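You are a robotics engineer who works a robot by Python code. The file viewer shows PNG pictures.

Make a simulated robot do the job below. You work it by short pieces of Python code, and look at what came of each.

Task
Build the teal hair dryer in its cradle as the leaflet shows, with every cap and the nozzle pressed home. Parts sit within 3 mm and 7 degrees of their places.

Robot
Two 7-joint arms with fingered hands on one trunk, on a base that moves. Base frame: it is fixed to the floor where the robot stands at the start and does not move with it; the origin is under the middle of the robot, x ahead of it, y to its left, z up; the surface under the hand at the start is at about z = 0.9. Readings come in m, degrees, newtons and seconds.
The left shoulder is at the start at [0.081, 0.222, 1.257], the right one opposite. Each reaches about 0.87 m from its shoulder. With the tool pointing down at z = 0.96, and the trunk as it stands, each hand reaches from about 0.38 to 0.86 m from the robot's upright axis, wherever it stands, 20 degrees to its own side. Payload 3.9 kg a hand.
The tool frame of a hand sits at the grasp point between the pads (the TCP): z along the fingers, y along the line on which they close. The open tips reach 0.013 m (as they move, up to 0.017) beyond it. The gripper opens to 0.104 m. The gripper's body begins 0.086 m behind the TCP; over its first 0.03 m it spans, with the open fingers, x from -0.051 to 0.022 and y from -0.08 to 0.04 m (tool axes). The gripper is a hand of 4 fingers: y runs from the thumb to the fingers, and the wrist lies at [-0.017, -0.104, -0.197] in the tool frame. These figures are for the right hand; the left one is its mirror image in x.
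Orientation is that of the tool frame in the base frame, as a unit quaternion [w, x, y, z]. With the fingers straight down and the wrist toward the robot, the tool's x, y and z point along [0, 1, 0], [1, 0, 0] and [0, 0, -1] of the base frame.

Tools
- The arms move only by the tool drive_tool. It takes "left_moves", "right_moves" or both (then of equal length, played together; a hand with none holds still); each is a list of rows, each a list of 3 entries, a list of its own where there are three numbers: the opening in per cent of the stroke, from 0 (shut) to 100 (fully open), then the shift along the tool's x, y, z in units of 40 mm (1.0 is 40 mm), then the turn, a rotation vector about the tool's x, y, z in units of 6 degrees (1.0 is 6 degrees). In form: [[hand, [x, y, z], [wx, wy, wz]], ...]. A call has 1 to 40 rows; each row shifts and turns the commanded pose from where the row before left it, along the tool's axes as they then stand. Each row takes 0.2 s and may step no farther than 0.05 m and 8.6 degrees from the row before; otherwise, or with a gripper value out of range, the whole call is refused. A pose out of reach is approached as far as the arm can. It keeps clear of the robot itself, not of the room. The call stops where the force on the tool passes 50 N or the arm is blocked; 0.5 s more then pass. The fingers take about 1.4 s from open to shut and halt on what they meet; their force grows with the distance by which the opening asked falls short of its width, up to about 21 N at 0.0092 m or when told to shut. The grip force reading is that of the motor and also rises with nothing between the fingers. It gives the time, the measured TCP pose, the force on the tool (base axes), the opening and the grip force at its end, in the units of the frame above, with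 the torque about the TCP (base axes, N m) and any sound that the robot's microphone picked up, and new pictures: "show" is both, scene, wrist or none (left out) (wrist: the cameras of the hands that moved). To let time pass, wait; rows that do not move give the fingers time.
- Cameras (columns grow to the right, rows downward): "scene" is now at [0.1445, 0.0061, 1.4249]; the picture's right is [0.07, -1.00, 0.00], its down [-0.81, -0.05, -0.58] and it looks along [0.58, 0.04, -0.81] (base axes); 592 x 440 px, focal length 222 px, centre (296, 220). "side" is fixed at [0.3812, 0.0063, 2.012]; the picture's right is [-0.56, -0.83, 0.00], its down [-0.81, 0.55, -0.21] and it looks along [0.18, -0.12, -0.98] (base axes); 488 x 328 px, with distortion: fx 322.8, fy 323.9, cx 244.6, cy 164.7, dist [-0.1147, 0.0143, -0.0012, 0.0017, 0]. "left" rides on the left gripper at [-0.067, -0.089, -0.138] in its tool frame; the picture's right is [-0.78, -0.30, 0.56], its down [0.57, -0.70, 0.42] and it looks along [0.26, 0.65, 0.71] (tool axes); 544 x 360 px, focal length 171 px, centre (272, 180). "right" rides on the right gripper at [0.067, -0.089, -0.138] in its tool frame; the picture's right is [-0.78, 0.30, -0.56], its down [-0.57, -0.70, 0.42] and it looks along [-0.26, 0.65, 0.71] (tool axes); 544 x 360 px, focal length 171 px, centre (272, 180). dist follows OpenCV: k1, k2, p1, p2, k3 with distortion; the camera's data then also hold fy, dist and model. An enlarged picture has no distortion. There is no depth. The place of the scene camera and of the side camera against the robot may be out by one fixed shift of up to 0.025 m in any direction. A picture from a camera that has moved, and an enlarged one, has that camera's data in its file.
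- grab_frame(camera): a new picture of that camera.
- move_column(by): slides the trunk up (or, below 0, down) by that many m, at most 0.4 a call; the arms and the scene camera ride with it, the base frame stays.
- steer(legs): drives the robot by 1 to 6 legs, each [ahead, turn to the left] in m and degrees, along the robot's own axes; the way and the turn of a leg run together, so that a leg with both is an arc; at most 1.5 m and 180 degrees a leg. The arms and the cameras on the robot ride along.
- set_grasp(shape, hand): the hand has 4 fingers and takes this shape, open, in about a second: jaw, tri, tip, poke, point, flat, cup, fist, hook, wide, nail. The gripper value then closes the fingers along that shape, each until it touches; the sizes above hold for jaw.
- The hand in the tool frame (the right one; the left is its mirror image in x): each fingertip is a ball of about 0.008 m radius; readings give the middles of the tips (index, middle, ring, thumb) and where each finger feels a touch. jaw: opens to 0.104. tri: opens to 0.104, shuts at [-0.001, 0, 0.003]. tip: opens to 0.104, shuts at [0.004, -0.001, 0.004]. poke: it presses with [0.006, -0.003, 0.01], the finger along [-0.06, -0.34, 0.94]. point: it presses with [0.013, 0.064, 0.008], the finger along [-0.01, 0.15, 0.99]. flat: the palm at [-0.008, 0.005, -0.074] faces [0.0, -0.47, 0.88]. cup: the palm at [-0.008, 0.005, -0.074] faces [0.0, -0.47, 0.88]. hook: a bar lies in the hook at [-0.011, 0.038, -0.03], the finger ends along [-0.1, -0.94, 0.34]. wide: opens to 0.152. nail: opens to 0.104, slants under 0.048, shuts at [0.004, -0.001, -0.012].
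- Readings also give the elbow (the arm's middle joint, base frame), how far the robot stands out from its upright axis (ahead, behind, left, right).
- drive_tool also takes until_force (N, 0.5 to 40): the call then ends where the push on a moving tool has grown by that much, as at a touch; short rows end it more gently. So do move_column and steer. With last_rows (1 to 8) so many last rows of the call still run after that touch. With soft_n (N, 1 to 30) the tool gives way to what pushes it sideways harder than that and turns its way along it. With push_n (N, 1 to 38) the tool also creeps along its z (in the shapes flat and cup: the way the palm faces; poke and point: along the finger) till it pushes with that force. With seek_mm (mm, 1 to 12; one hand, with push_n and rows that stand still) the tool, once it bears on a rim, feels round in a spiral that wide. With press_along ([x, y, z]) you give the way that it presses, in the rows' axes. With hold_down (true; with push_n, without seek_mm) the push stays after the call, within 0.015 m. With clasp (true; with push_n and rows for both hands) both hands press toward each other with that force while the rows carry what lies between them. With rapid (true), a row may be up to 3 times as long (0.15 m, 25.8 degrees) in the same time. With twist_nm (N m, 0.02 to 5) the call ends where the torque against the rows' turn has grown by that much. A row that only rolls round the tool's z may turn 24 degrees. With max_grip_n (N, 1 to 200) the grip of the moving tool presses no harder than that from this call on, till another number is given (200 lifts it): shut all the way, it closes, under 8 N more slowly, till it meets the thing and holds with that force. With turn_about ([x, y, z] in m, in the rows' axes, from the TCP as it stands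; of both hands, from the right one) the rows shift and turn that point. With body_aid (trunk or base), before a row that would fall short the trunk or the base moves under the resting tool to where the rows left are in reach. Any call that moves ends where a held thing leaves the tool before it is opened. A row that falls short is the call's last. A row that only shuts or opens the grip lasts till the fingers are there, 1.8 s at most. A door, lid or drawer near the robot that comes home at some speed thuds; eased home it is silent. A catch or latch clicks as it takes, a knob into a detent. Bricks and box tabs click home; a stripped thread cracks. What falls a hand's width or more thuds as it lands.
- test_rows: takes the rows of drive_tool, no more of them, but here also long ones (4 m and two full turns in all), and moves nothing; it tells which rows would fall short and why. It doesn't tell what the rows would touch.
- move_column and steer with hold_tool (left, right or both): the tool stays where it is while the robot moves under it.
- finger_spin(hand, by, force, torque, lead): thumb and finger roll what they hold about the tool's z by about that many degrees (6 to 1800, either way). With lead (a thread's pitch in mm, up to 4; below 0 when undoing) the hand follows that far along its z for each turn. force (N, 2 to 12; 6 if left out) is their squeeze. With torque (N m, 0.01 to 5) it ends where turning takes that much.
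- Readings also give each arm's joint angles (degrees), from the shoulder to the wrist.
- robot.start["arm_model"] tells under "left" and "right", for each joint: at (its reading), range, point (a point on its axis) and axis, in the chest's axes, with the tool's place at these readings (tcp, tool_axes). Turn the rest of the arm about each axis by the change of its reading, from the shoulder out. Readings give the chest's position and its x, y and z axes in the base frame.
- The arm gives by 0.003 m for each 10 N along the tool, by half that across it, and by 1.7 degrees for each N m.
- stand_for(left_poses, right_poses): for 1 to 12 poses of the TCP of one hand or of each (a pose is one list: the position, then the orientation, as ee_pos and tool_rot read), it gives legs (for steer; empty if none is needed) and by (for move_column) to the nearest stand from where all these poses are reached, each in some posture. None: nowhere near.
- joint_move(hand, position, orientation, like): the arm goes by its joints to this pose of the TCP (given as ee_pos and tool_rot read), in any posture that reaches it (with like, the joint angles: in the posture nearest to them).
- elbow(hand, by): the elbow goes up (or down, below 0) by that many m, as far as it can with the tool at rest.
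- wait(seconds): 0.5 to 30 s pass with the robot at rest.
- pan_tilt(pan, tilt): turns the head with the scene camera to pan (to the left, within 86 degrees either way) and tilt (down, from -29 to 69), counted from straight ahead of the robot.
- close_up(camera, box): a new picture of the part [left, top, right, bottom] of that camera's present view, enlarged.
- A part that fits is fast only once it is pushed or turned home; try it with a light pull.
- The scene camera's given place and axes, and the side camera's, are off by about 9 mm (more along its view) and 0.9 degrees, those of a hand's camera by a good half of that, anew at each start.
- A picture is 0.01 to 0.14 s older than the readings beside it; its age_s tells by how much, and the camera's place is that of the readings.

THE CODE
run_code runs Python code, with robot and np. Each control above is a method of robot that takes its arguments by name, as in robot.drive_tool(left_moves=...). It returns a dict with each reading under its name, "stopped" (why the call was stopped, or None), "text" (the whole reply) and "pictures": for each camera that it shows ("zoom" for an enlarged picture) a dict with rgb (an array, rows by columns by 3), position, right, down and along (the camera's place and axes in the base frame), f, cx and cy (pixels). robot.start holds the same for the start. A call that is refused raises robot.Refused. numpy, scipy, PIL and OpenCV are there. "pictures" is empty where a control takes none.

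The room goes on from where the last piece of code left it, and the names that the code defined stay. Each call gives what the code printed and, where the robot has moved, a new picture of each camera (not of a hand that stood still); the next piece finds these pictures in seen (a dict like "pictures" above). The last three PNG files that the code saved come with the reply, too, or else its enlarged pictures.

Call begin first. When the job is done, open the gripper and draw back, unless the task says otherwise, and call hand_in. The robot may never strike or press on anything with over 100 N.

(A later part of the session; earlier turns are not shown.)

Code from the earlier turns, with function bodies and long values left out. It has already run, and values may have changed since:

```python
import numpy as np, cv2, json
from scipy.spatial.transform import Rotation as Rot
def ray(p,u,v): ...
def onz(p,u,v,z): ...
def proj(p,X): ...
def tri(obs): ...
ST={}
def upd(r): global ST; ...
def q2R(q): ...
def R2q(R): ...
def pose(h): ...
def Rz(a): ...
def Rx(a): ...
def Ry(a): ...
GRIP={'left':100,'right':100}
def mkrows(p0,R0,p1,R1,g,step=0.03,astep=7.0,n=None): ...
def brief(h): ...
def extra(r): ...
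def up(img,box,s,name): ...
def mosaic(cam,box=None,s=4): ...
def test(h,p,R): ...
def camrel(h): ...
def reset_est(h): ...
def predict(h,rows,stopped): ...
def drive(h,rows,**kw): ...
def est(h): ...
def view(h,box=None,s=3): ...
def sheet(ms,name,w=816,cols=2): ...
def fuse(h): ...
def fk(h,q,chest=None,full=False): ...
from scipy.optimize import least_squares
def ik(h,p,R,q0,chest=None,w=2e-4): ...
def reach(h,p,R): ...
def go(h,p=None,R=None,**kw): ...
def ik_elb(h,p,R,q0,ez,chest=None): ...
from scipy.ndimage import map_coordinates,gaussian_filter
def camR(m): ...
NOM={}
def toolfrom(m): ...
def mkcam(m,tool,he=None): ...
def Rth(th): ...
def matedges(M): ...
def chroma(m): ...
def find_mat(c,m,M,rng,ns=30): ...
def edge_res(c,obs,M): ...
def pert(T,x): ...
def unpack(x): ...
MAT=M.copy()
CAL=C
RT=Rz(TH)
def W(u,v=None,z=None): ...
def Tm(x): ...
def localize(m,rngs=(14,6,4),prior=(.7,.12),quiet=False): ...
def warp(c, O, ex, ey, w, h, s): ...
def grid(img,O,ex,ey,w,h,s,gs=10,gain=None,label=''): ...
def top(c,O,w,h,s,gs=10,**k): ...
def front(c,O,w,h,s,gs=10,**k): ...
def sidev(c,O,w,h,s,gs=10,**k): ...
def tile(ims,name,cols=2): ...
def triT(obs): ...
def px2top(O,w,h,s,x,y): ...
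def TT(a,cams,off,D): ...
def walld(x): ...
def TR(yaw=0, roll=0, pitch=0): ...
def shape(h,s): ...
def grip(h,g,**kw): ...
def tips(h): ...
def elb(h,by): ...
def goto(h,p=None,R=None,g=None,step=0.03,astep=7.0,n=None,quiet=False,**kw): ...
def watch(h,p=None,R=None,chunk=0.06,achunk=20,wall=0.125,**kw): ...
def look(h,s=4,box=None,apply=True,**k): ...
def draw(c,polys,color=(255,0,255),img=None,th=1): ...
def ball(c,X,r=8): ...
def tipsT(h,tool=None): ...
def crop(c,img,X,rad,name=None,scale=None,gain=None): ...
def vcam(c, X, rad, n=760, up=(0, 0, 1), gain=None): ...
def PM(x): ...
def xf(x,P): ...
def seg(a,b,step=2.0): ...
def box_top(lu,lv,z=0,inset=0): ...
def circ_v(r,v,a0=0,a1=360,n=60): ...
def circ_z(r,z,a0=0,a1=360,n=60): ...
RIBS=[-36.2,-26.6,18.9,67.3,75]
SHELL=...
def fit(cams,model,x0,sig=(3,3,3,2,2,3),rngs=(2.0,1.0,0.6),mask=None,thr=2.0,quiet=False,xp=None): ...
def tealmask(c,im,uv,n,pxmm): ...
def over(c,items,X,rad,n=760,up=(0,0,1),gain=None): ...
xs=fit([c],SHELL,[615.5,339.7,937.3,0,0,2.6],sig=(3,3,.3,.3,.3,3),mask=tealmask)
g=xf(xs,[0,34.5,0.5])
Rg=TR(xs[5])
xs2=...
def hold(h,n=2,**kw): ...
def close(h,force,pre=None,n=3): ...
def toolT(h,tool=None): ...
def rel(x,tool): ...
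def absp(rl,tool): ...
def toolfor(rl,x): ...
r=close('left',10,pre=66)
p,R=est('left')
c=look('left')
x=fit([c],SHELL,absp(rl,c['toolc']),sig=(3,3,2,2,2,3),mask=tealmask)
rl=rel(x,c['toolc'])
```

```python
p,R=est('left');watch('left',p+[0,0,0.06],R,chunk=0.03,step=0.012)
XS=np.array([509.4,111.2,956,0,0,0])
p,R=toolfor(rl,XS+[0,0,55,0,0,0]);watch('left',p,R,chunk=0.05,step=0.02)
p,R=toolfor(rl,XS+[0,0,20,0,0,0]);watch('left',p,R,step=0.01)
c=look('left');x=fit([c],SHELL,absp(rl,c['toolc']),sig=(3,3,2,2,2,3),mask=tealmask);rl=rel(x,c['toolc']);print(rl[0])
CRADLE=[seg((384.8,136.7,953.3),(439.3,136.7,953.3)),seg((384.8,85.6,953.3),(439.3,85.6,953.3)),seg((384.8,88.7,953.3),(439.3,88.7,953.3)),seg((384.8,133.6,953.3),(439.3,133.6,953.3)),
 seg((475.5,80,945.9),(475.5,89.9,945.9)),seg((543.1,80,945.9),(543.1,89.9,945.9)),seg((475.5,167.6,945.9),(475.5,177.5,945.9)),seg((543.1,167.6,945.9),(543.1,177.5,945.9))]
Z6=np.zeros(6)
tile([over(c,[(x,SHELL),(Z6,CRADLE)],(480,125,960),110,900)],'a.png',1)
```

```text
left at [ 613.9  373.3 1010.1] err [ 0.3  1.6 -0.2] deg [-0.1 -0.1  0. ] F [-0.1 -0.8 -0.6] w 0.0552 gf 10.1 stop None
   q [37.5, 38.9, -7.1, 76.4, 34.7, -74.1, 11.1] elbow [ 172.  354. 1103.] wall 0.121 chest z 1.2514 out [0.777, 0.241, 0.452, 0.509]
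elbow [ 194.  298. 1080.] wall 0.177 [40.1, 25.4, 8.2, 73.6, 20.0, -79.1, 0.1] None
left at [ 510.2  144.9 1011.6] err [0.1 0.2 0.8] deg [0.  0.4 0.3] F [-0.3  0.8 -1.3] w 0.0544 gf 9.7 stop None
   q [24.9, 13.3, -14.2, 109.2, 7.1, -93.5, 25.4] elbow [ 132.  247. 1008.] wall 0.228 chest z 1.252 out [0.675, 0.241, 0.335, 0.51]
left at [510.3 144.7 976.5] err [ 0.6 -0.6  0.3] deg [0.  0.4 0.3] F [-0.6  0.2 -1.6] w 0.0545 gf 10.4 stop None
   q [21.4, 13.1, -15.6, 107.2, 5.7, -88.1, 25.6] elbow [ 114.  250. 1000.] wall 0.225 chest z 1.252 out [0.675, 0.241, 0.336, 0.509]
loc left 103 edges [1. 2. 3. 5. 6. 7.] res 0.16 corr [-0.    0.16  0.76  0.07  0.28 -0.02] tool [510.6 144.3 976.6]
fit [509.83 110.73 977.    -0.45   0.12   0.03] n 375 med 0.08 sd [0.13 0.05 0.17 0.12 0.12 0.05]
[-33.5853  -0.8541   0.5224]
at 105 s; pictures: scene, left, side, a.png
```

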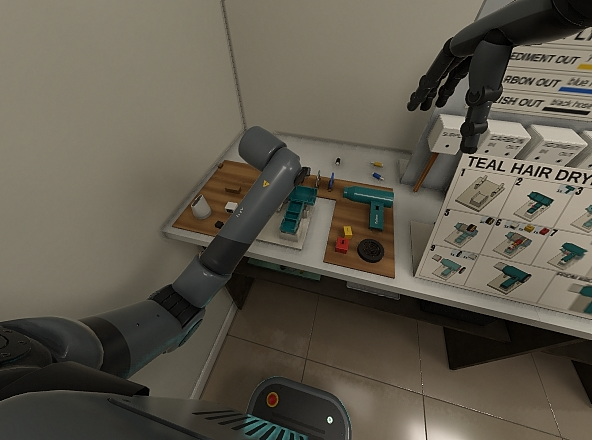

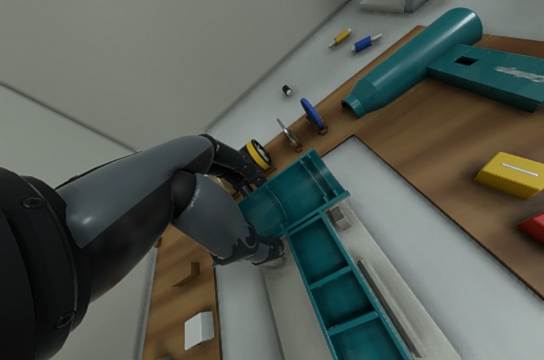

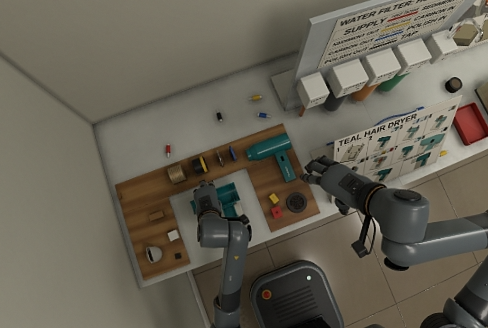

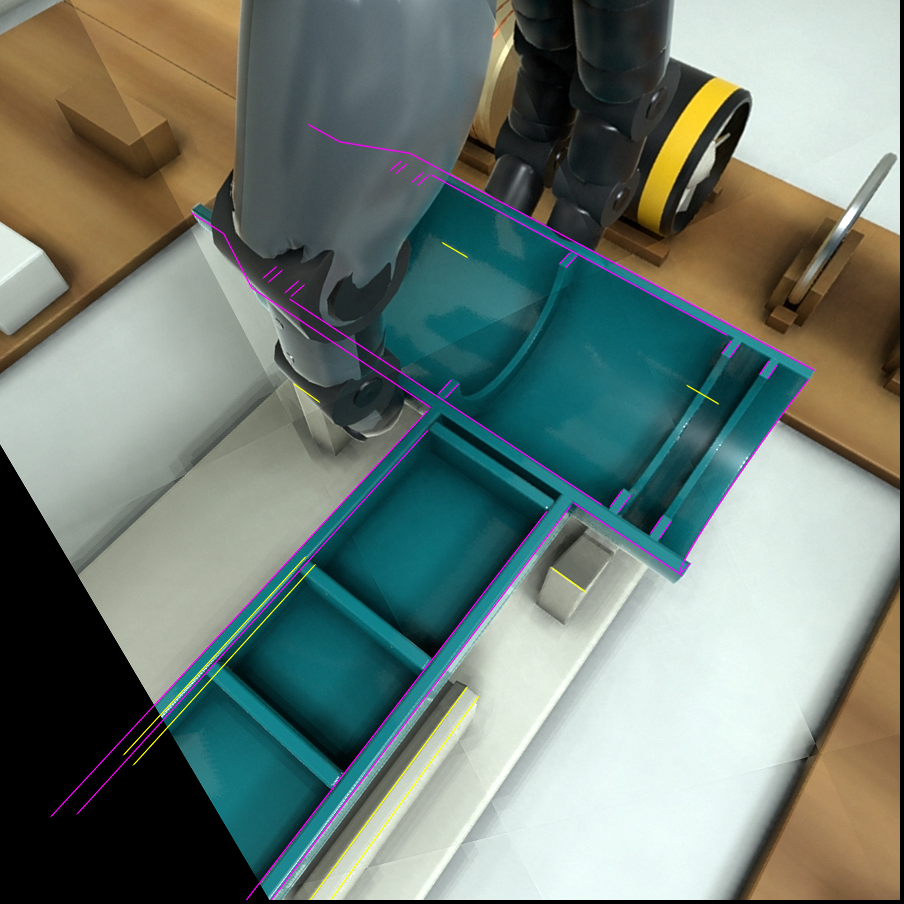

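```python
p,R=toolfor(rl,XS+[0,0,6,0,0,0]);goto('left',p,R,step=0.003,until_force=3)
p,R=toolfor(rl,XS+[0,0,-3,0,0,0]);r=goto('left',p,R,step=0.001,until_force=2.5)
c=look('left');x=fit([c],SHELL,absp(rl,c['toolc']),sig=(3,3,2,2,2,3),mask=tealmask);rl=rel(x,c['toolc']);print(rl[0])
tile([over(c,[(x,SHELL),(Z6,CRADLE)],(480,125,956),100,900)],'a.png',1)
```

```text
left at [510.2 144.9 961.7] err [ 0.3  0.8 -1.1] deg [-0.2 -0.5  0.4] F [-0.4 -0.1 -0.6] w 0.0545 gf 9.7 stop None
left at [510.7 145.7 954.6] err [0.5 0.9 1.7] deg [-0.3 -0.4 -0.3] F [0.8 0.7 0.4] w 0.0542 gf 9.3 stop stopped in row 9 (left hand): the force on the tool changed by as much as was asked; the commanded pose now lies on the row's line, as far along as the tool got
loc left 75 edges [1. 2. 3. 5. 6. 7.] res 0.16 corr [-0.11 -0.01  1.23  0.03  0.16 -0.03] tool [510.2 145.  955.3]
fit [509.42 111.41 955.61  -0.17  -0.05  -0.35] n 372 med 0.11 sd [0.14 0.05 0.18 0.13 0.13 0.05]
[-33.6221  -0.6307   0.4694]
at 109 s; pictures: scene, left, side, a.png
```

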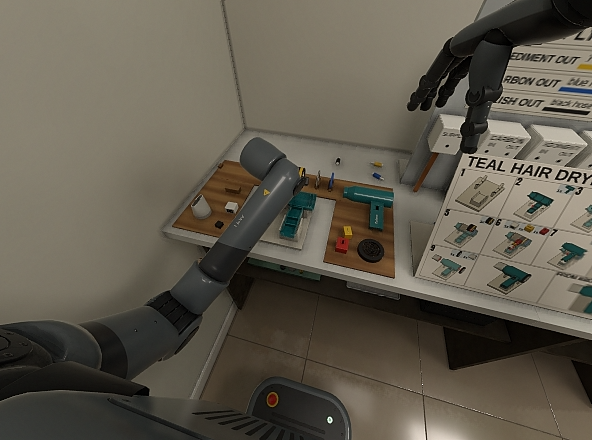

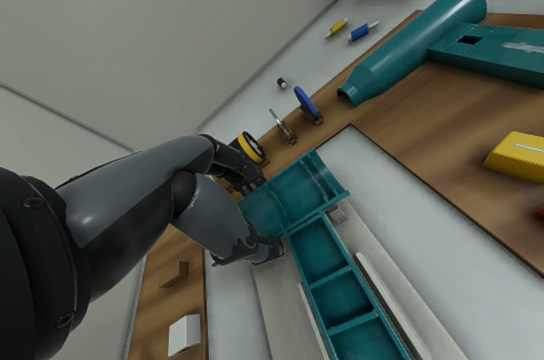

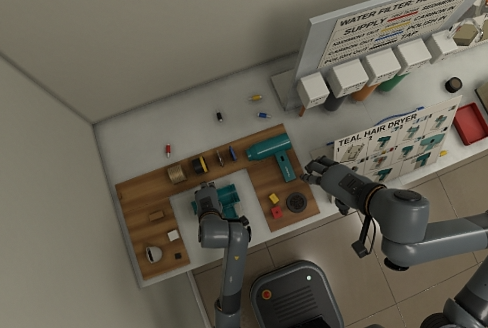

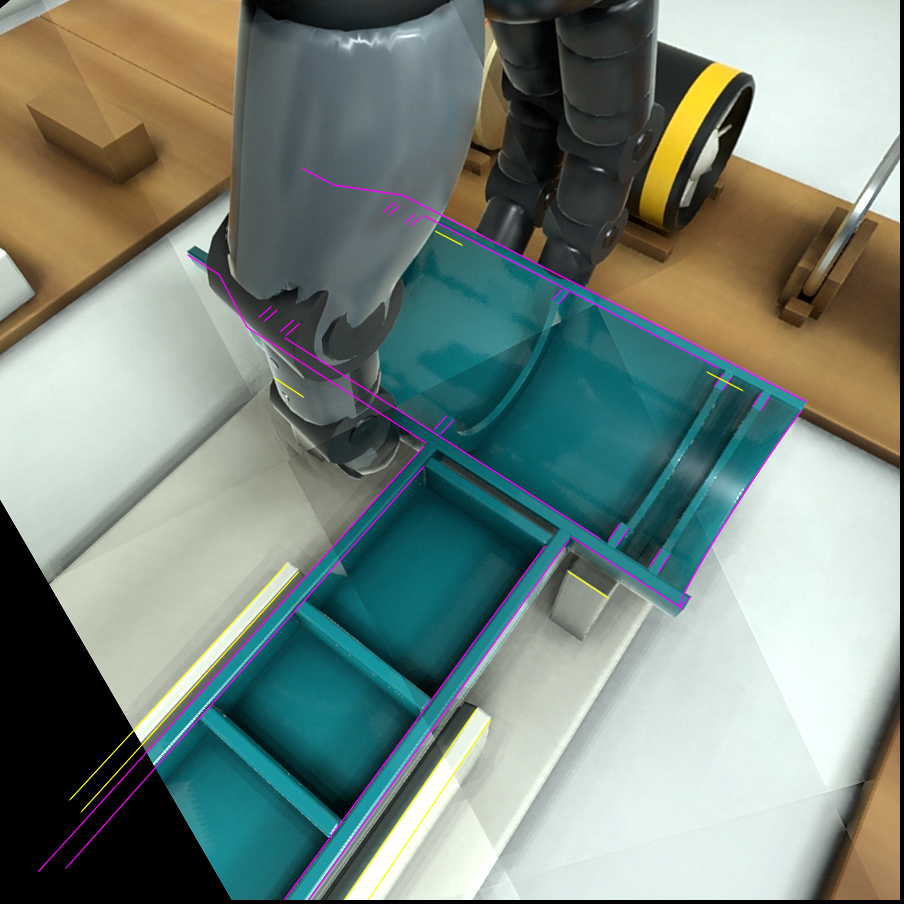

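```python
grip('left',62);grip('left',74);hold('left',2)
p,R=est('left');goto('left',p+[0,0,0.04],step=0.01)
watch('left',W(580,200,1020),TR(0))
c1=look('left');XS=fit([c1],SHELL,[509.4,111.3,955.7,0,0,0],mask=tealmask)
def cyl(r,L,ch=0.0):
    def mod(x,c):
        t,R=PM(x);o=R.T@(Tm(c['position'])-t);D=np.hypot(o[0],o[2]);a=np.degrees(np.arctan2(o[2],o[0]));b=np.degrees(np.arccos(r/D))
        out=[]
        for s in(1,-1):
            th=np.radians(a+s*b);out.append(seg((r*np.cos(th),-L/2+ch+.5,r*np.sin(th)),(r*np.cos(th),L/2-ch-.5,r*np.sin(th)),1))
        for s in(1,-1):
            if s*o[1]>L/2:
                out.append(circ_v(r-ch,s*L/2,a+b,a+360-b,50)); out.append(circ_v(r-ch/2,s*(L/2-ch/2),a-b,a+b,50))
            else: out.append(circ_v(r-ch/2,s*(L/2-ch/2),a-b,a+b,50))
        return out
    return mod
ims=[]
for c in(c1,CAL[0],CAL[2],CAL[12]):
    ims.append(over(c,[([643.4,237,932.8,0,0,0],cyl(27,45)),([643.4,151.5,932.8,0,0,0],cyl(27,42)),([643.4,81,932.8,0,0,0],cyl(27,4)),([643.4,34,932.8,0,0,0],cyl(27,6))],(643,140,933),130,1600)[550:1050])
tile(ims,'a.png',1)
```

```text
left at [510.5 145.5 994.4] err [ 0.3  0.8 -2.6] deg [ 0.  -0.1  0. ] F [-0.1  0.5  0.2] w 0.0767 gf 0.1 stop None
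left at [ 580.   200.  1019.8] err [-0.1 -0.1 -0.9] deg [-0.1  0.1  0. ] F [-0.2 -0.6  0.4] w 0.0767 gf 0.1 stop None
   q [34.7, 17.8, -8.6, 93.0, 13.5, -87.4, 19.2] elbow [ 178.  262. 1045.] wall 0.213 chest z 1.252 out [0.75, 0.241, 0.354, 0.509]
loc left 110 edges [1. 2. 3. 6. 7.] res 0.11 corr [ 0.15 -0.33 -0.3  -0.08  0.05 -0.  ] tool [ 579.9  199.  1020. ]
fit [508.87 110.88 955.81  -0.15  -0.33  -0.24] n 392 med 0.1 sd [0.04 0.05 0.14 0.14 0.34 0.04]
at 115 s; pictures: scene, left, side
```

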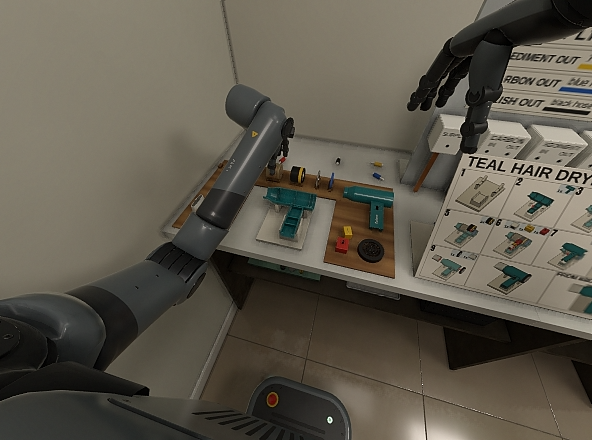

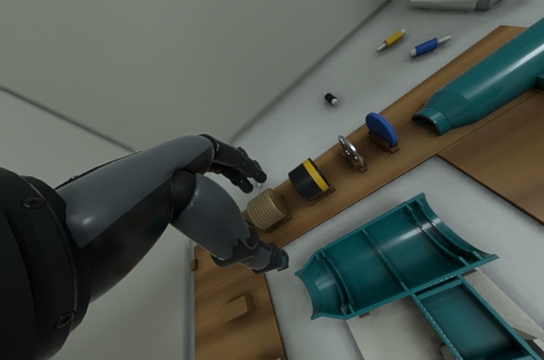

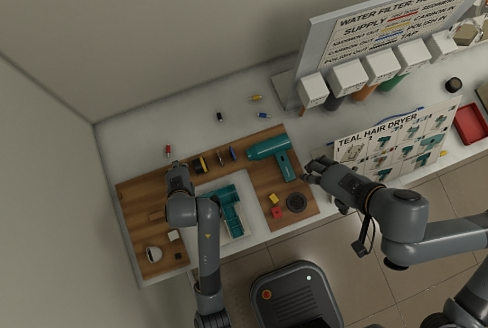

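View /workdir/runs/start0/a.png

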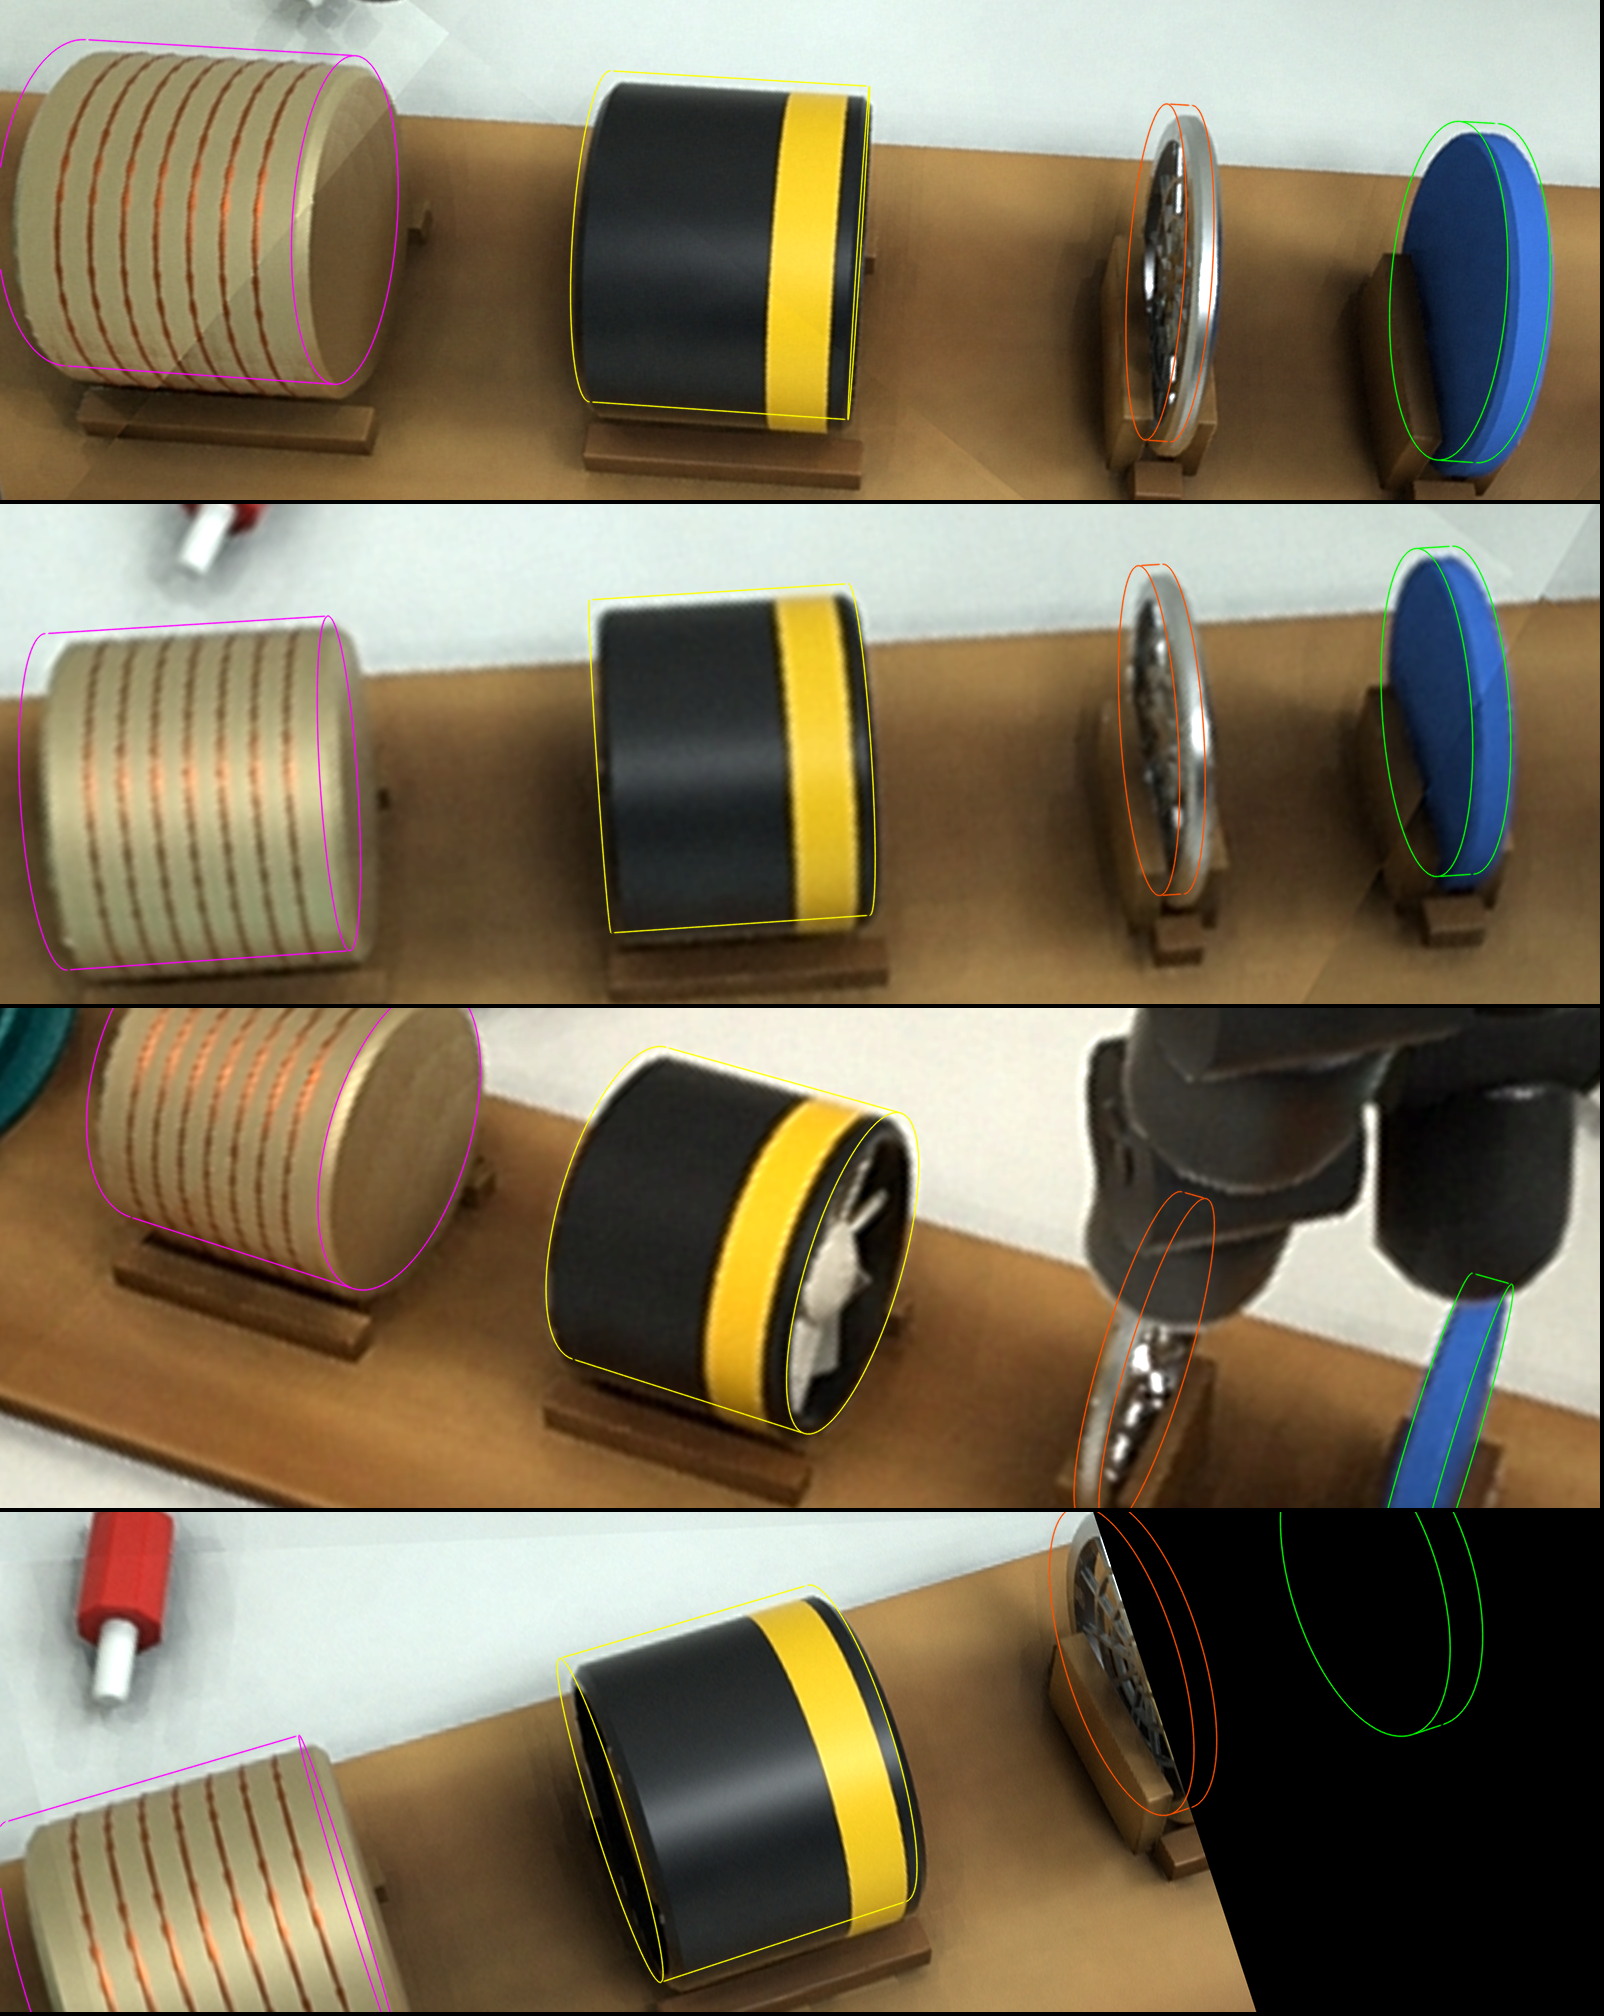

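```python
cams=[c1,CAL[0],CAL[1],CAL[9],CAL[11],CAL[14]]
SG=(3,3,1,1.5,0.001,1.5)
HEAT=cyl(27,45,1.5);MOT=cyl(27,42,1.5);GRI=cyl(27,4,0.9);BLU=cyl(27,6,0.7)
xh=fit(cams,HEAT,[641,234,932.8,0,0,0],sig=SG);xm=fit(cams,MOT,[641,151,932.8,0,0,0],sig=SG)
xg=fit(cams,GRI,[641,79.3,932.8,0,0,0],sig=SG,rngs=(1.2,.8,.5));xb=fit(cams,BLU,[641,33.5,932.8,0,0,0],sig=SG,rngs=(1.2,.8,.5))
ims=[over(c,[(xh,HEAT),(xm,MOT),(xg,GRI),(xb,BLU)],(643,140,933),130,1500)[520:980] for c in (c1,CAL[0],CAL[1])]
tile(ims,'b.png',1)
```

```text
fit [640.61 233.78 933.63   1.02   0.     0.93] n 1146 med 0.16 sd [0.07 0.04 0.08 0.09 0.   0.09]
fit [640.37 150.64 933.48   0.6    0.     1.19] n 1167 med 0.16 sd [0.08 0.03 0.09 0.09 0.   0.08]
fit [640.56  79.97 933.5   -0.44   0.    -0.02] n 767 med 0.19 sd [0.08 0.03 0.09 0.08 0.   0.08]
fit [640.89  33.69 933.06  -0.54   0.    -0.02] n 816 med 0.14 sd [0.07 0.03 0.08 0.08 0.   0.07]
at 115 s; pictures: b.png
```

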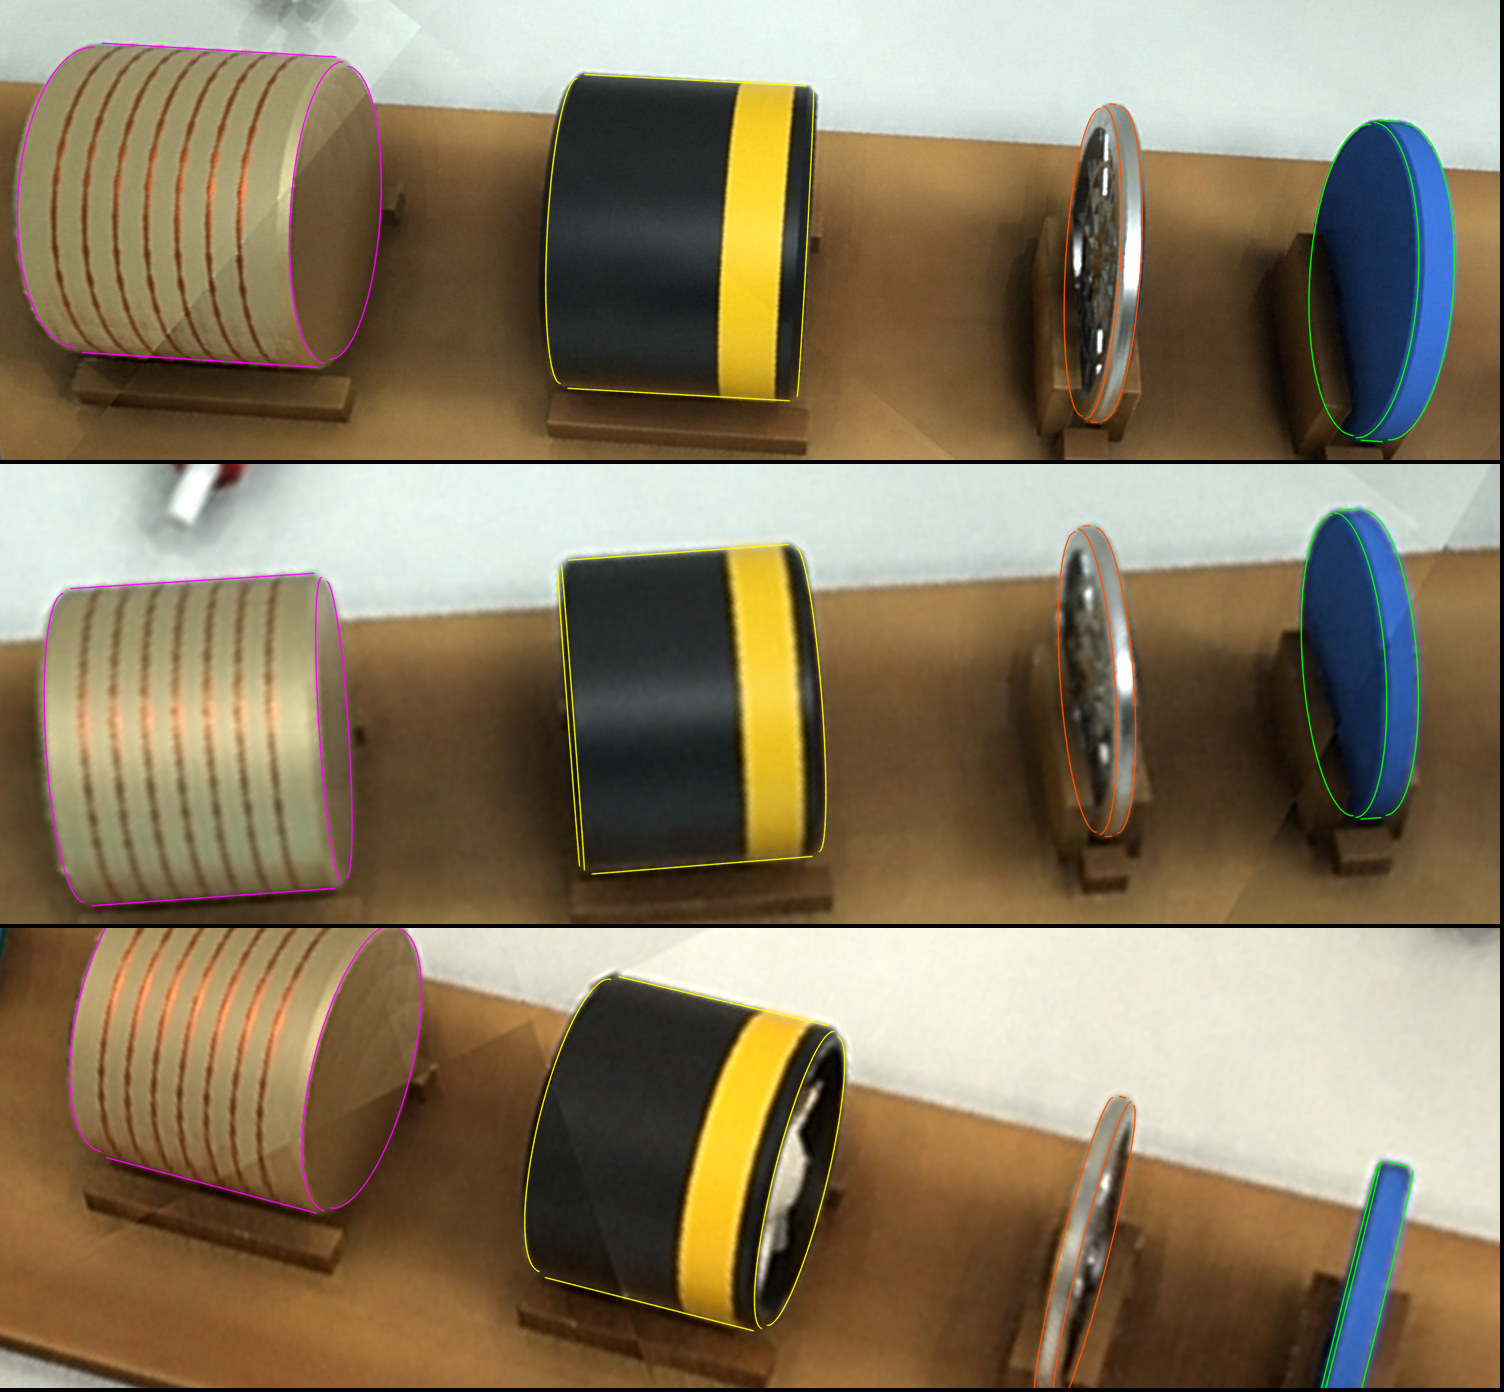

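```python
LE0=np.array([380.,-222,900]);LE1=np.array([504.,-216,1187])
LPTS=np.array([LE0+(LE1-LE0)*a+[0,-b,0] for a in np.linspace(0,1,30) for b in np.linspace(0,440,45)])
def armclear(h,q,chest=None):
    p,R,pts=fk(h,q,chest,True);P=Tm(pts)
    cam=Tm(p+R@NOM[h][0])
    segs=[(P[1],P[3],85),(P[3],P[4],70),(P[4],P[5],55),(P[5],P[6],60),(P[6],Tm(p),45),(cam,cam,30)]
    dl=[];dw=[]
    for a,b,rad in segs:
        X=np.linspace(a,b,12);dl.append(np.linalg.norm(X[:,None]-LPTS[None],axis=2).min()-rad);dw.append(475-X[:,1].max()-rad)
    return round(min(dl)),round(min(dw))
def scan(h,p,R,ezs=(0.98,1.03,1.08,1.13,1.18,1.23,1.28,1.33),q0=None):
    q0=np.array(ST[h+'_joint angles']) if q0 is None else np.array(q0,float)
    for ez in ezs:
        q,e,pts=ik_elb(h,p,R,q0,ez)
        if abs(pts[3][2]-ez)<0.02 and e<0.003: print('  ',h,q.round(0),'elbow',Tm(pts[3]).round(0),'leaf,wall',armclear(h,q))
for nm,P in dict(blue=(640.7,33.7,950),slotB=(509,80,975),slotG=(509,182,975)).items():
    print(nm);scan('left',W(P),TR(-90,0,-15),q0=[38,43,-9,103,66,-90,-30]);scan('right',W(P),TR(90,0,-15),q0=[82,32,-63,79,104,-65,-32])
```

```text
blue
   left [ 61.   7.  -7.  43.  50. -77. -79.] elbow [ 256.  177. 1141.] leaf,wall (290, 192)
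   left [ 68.  24. -49.  47.  91. -63. -72.] elbow [ 269.  237. 1180.] leaf,wall (290, 153)
   left [ 79.  29. -77.  45. 120. -53. -77.] elbow [ 280.  239. 1230.] leaf,wall (290, 151)
   left [  92.   23. -112.   35.  164.  -50.  -92.] elbow [ 286.  196. 1271.] leaf,wall (290, 194)
slotB
   left [ 31.  16. -11.  98.  53. -93. -61.] elbow [ 160.  259. 1030.] leaf,wall (268, 131)
   left [ 36.  37. -26. 100.  71. -77. -53.] elbow [ 171.  340. 1080.] leaf,wall (268, 50)
   left [ 43.  48. -39. 101.  81. -65. -50.] elbow [ 181.  376. 1130.] leaf,wall (268, 14)
   left [ 52.  56. -52. 102.  90. -56. -49.] elbow [ 191.  394. 1180.] leaf,wall (268, -4)
   left [ 63.  62. -67. 102.  99. -46. -49.] elbow [ 201.  398. 1230.] leaf,wall (268, -8)
   left [ 77.  64. -84. 102. 110. -38. -53.] elbow [ 211.  390. 1280.] leaf,wall (268, 0)
   left [  92.   62. -102.  100.  126.  -30.  -61.] elbow [ 221.  368. 1330.] leaf,wall (268, 22)
   right [ 48.  11. -38.  84.  53. -73. -40.] elbow [ 217. -247. 1080.] leaf,wall (92, 350)
   right [ 58.  23. -54.  86.  66. -61. -32.] elbow [ 245. -289. 1130.] leaf,wall (75, 350)
   right [ 68.  30. -66.  88.  76. -51. -28.] elbow [ 262. -306. 1180.] leaf,wall (72, 350)
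   right [ 78.  33. -79.  88.  85. -41. -26.] elbow [ 273. -308. 1230.] leaf,wall (75, 350)
   right [ 89.  34. -92.  88.  96. -31. -26.] elbow [ 278. -296. 1280.] leaf,wall (83, 350)
   right [ 100.   31. -106.   87.  113.  -22.  -32.] elbow [ 277. -268. 1330.] leaf,wall (97, 350)
slotG
   left [  29.   19.    2.   96.   56. -100.  -71.] elbow [ 151.  280. 1030.] leaf,wall (366, 110)
   left [ 30.  41. -15.  98.  77. -83. -64.] elbow [ 144.  370. 1080.] leaf,wall (366, 20)
   left [ 35.  54. -27.  99.  88. -71. -62.] elbow [ 146.  408. 1130.] leaf,wall (366, -18)
   left [ 43.  64. -41.  99.  98. -61. -63.] elbow [ 151.  428. 1180.] leaf,wall (366, -38)
   left [ 55.  70. -58.  99. 109. -52. -65.] elbow [ 160.  433. 1230.] leaf,wall (366, -43)
   left [ 71.  74. -79.  98. 121. -44. -71.] elbow [ 171.  427. 1280.] leaf,wall (366, -37)
   left [  90.   72. -102.   96.  138.  -38.  -80.] elbow [ 186.  406. 1330.] leaf,wall (366, -16)
   right [ 53. -17. -22.  62.  29. -74. -49.] elbow [ 191. -114. 1095.] leaf,wall (183, 248)
   right [ 62.   3. -50.  67.  57. -62. -33.] elbow [ 243. -185. 1130.] leaf,wall (124, 248)
   right [ 73.  11. -67.  69.  72. -51. -27.] elbow [ 268. -208. 1180.] leaf,wall (111, 248)
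   right [ 83.  15. -81.  70.  86. -41. -24.] elbow [ 280. -210. 1230.] leaf,wall (115, 248)
   right [ 94.  15. -95.  70. 102. -31. -25.] elbow [ 281. -196. 1280.] leaf,wall (134, 248)
   right [ 107.   10. -111.   66.  135.  -22.  -40.] elbow [ 266. -155. 1330.] leaf,wall (176, 248)
at 115 s; pictures: none, as the robot has not moved
```

```python
RDISC=TR(-90,0,-20)
grip('left',24)
watch('left',W(600,100,1030),TR(-45,0,-10),chunk=0.04,achunk=15)
watch('left',W(630,33.7,1000),RDISC,chunk=0.04,achunk=15)
c=look('left');xb=fit([c],BLU,xb,sig=(2,2,.3,.5,.001,.5),rngs=(1.5,.8,.5))
print(tips('left'));print(tipsT('left'))
tile([over(c,[(xb,BLU),(xg,GRI)],(640,45,950),70,900)],'a.png',1)
```

```text
left at [ 600.   100.2 1029.7] err [ 0.   1.2 -1.4] deg [-0.  0. -0.] F [ 0.4 -1.  -1. ] w 0.0253 gf 0.0 stop None
   q [39.8, 19.3, -13.1, 89.4, 38.8, -77.0, -18.5] elbow [ 195.  262. 1063.] wall 0.213 chest z 1.252 out [0.747, 0.241, 0.357, 0.509]
left at [ 630.1   33.9 1000. ] err [0.4 0.9 0.2] deg [-0.1  0.3  0.1] F [ 0.9 -0.2  0.7] w 0.0253 gf 0.0 stop None
   q [55.6, 17.7, -21.0, 64.2, 61.4, -75.9, -67.6] elbow [ 247.  232. 1124.] wall 0.243 chest z 1.252 out [0.758, 0.241, 0.33, 0.509]
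loc left 86 edges [2. 5. 6.] res 0.04 corr [-1.35  0.46  0.65 -0.01 -0.02  0.05] tool [ 628.5   33.4 1001. ]
fit [640.53  33.76 933.15  -0.72  -0.    -0.48] n 131 med 0.19 sd [0.22 0.17 0.27 0.24 0.   0.21]
[[ -9.3  21.5   4.2]
 [ 11.4  20.2   4.3]
 [ 30.1  -7.1 -54.4]
 [  0.  -21.1   3.6]]
[[ 621.2169   11.9103  993.8628]
 [ 640.7104   13.2374 1000.8222]
 [ 638.259    40.6192 1062.3438]
 [ 629.717    54.5231  997.5385]]
at 124 s; pictures: scene, left, side, a.png
```

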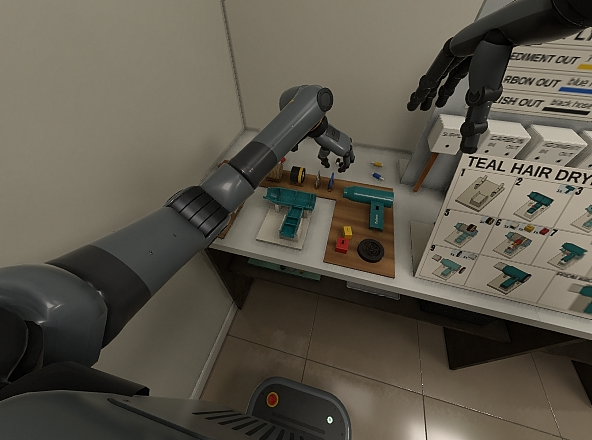

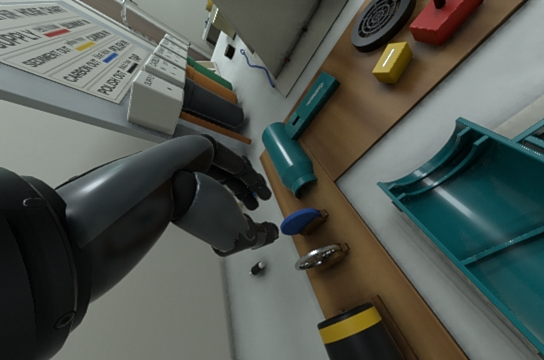

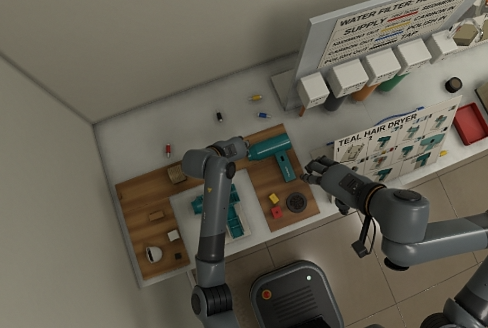

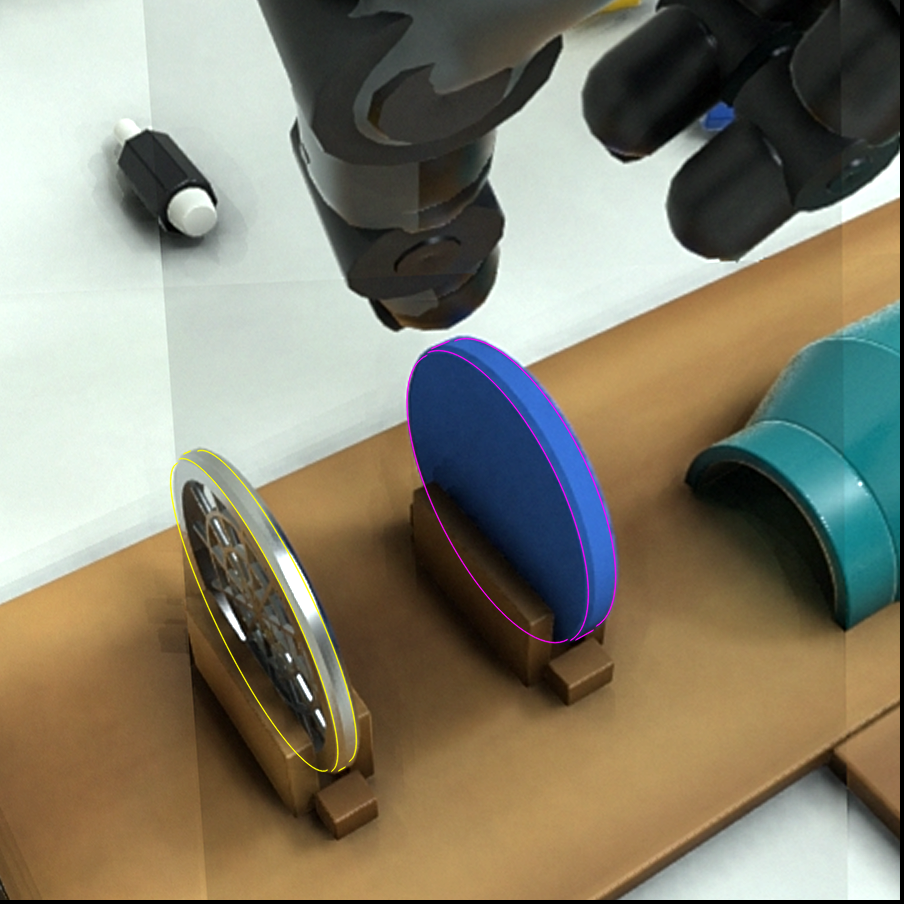

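```python
grip('left',20)
go('left',W(638.3,33.9,975),RDISC,step=0.01)
c=look('left');x=fit([c],BLU,xb,sig=(2,2,.3,.5,.001,.5),rngs=(1.5,.8,.5))
if np.abs(x-xb)[:2].max()<1.2:
    go('left',W(638.3,33.9,951.5),RDISC,step=0.004,until_force=3)
    c=look('left');x=fit([c],BLU,xb,sig=(2,2,.3,.5,.001,.5),rngs=(1.5,.8,.5))
print(tipsT('left'))
tile([over(c,[(x,BLU),(xg,GRI)],(640,45,945),60,900)],'a.png',1)
```

```text
left at [638.5  33.9 974.8] err [ 1.1  0.2 -1.2] deg [-0.3  0.3  0.2] F [-0.1 -0.2 -0.2] w 0.0216 gf 0.0 stop None
   q [56.6, 16.3, -21.6, 57.9, 62.0, -72.7, -71.5] elbow [0.2896, 0.1625, 1.1274] chest z 1.252
loc left 74 edges [2. 5. 6.] res 0.05 corr [-0.84  0.33  0.29 -0.05  0.    0.13] tool [637.8  34.1 974.7]
fit [640.47  33.86 933.27  -0.72  -0.    -0.51] n 109 med 0.18 sd [0.25 0.21 0.28 0.26 0.   0.25]
left at [639.5  33.8 951.4] err [ 3.2 -0.2 -0.2] deg [-0.1 -0.3  0.1] F [0.3 1.2 0.1] w 0.0216 gf 0.1 stop None
   q [55.6, 15.5, -22.2, 55.9, 61.7, -70.2, -73.6] elbow [0.2904, 0.1584, 1.121] chest z 1.252
loc left 42 edges [2. 5. 6.] res 0.09 corr [-0.92  0.73  0.36  0.07 -0.2   0.11] tool [638.5  34.3 951.9]
fit [640.66  33.55 933.21  -0.72  -0.    -0.53] n 89 med 0.19 sd [0.27 0.28 0.27 0.36 0.   0.35]
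[[ 632.5205   14.965   944.8088]
 [ 650.363    16.5915  951.6212]
 [ 647.8742   41.2881 1013.3418]
 [ 639.7058   52.9732  949.154 ]]
at 129 s; pictures: scene, left, side, a.png
```

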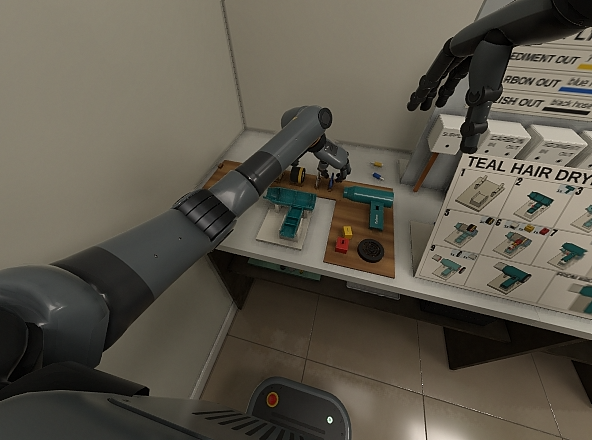

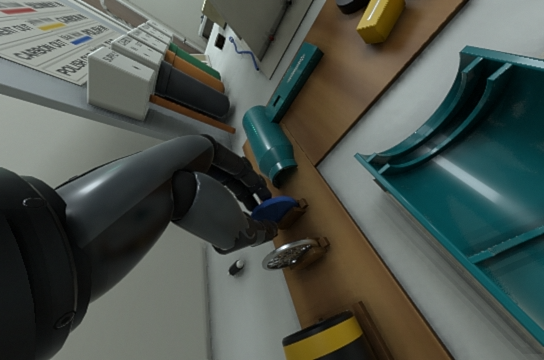

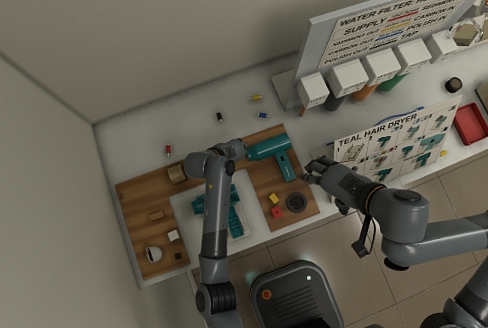

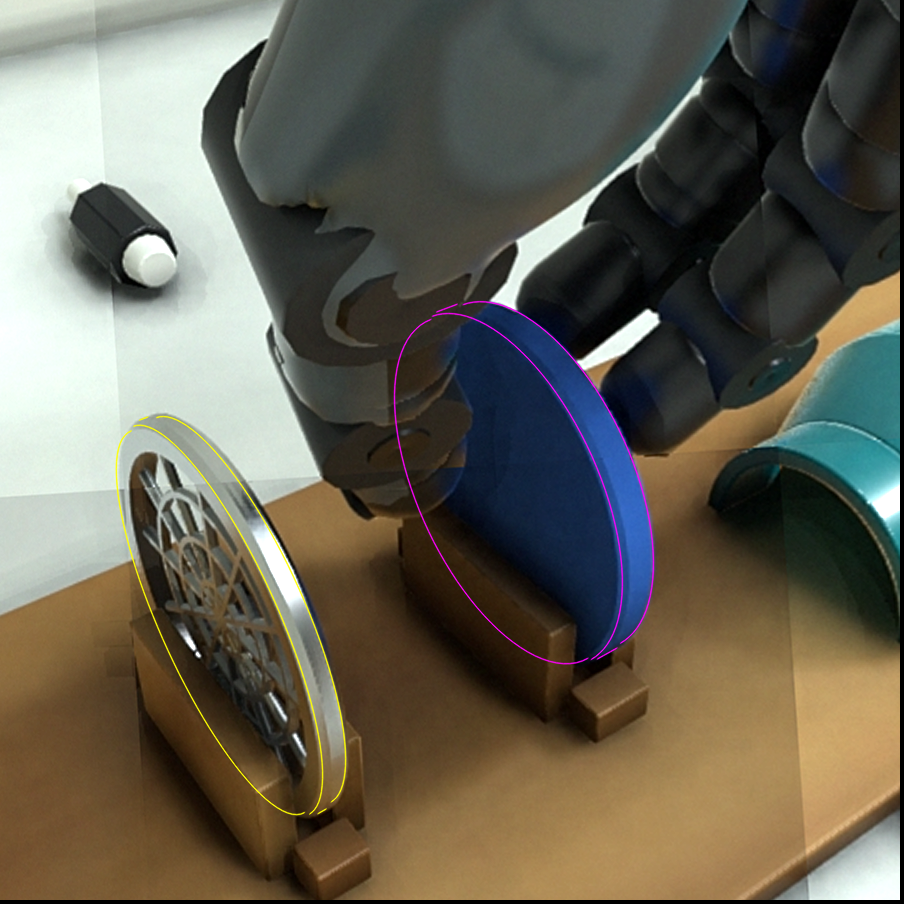

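```python
SCOFF=np.zeros(6)
def find_any(c,m,rng): return find_mat(c,m,MAT,rng,ns=60)
def scene(center=None,big=True):
    global SCOFF
    # pose from a 2x mosaic over the mat, detail from a 6x zoom
    c0=robot.grab_frame(camera='scene')['pictures']['scene']
    uv=proj(c0,W(np.array([[350,455,905],[350,-172,905],[689,455,905],[689,-172,905]])))
    m=mosaic('scene',(uv[:,0].min()-8,uv[:,1].min()-8,uv[:,0].max()+8,uv[:,1].max()+8),4)
    R0=camR(m);p0=np.array(m['position'])
    def cam(y,m=m):
        Rc=R0@Rot.from_rotvec(np.radians(y[3:])).as_matrix();c=dict(m);c.update(position=p0+R0@y[:3]*1e-3,right=Rc[:,0],down=Rc[:,1],along=Rc[:,2],id='scene');return c
    y=SCOFF.copy();first=not SCOFF.any();sg=np.repeat([12,1.2] if first else [1.2,.15],3)
    for rng in((34,20,8,4) if first else (12,6,4)):
        ob=find_any(cam(y),m,rng)
        def f(y):
            r=edge_res(cam(y),ob,MAT);s=rng/8
            return np.r_[np.sign(r)*np.sqrt(2*np.log1p((r/s)**2/2))*s/0.8,(y-SCOFF)/sg]
        y=least_squares(f,y).x
    print('scene loc',len(ob),np.unique(ob[:,0]),np.median(np.abs(edge_res(cam(y),ob,MAT))).round(2),y.round(2))
    SCOFF=y if first else 0.7*SCOFF+0.3*y
    c=cam(y);c.pop('ch',None);c.pop('lum',None)
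    if center is not None:
        u=proj(c0,W(center))[0]*0+(proj(c,W(center))[0]-[m['cx'],m['cy']])*c0['f']/m['f']+[c0['cx'],c0['cy']]
        z=robot.close_up(camera='scene',box=[u[0]-592/12,u[1]-440/12,u[0]+592/12,u[1]+440/12])['pictures']['zoom']
        return cam(y,z)
    return c
rl=rel(x,c['toolc'])
close('left',6,pre=12,n=4)
p,R=est('left');goto('left',p+[0,0,0.035],step=0.005,until_force=5)
c=look('left');x0=absp(rl,c['toolc']);cs=scene(x0[:3])
x=fit([c,cs],BLU,x0,sig=(2,2,2,5,.001,5),rngs=(2.5,1.5,.8,.5));rl=rel(x,c['toolc'])
tile([over(k,[(x,BLU)],x[:3],45,760) for k in(c,cs)],'a.png',2)
```

```text
closed w 0.0 gf 6.2 F [-0.4 -0.8 -0.1] tips [[-7.9, 9.0, 3.8], [10.7, 8.5, 4.0], [29.8, -6.9, -61.4], [-0.2, -10.0, 3.3]] None
left_touch [[-0.0083, 0.0027, 0.004], [0.0108, 0.0021, 0.0037], None, [-0.0002, -0.0043, 0.0033]]
left at [639.7  34.2 986.6] err [ 1.5  0.9 -0.9] deg [-0.1 -0.  -0. ] F [-1.1 -0.6 -0.2] w 0.0005 gf 5.6 stop None
loc left 79 edges [2. 5. 6.] res 0.07 corr [-0.89  0.59  0.67  0.03 -0.08  0.02] tool [638.7  34.7 986.8]
scene loc 250 [0. 1. 2. 3. 4. 5. 6.] 0.09 [-1.66  8.78 14.79 -0.08  0.37 -0.21]
fit [640.84  35.25 968.48  -0.21  -0.11   2.42] n 257 med 0.1 sd [0.11 0.04 0.11 0.11 0.   0.13]
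at 133 s; pictures: scene, left, side, a.png
```

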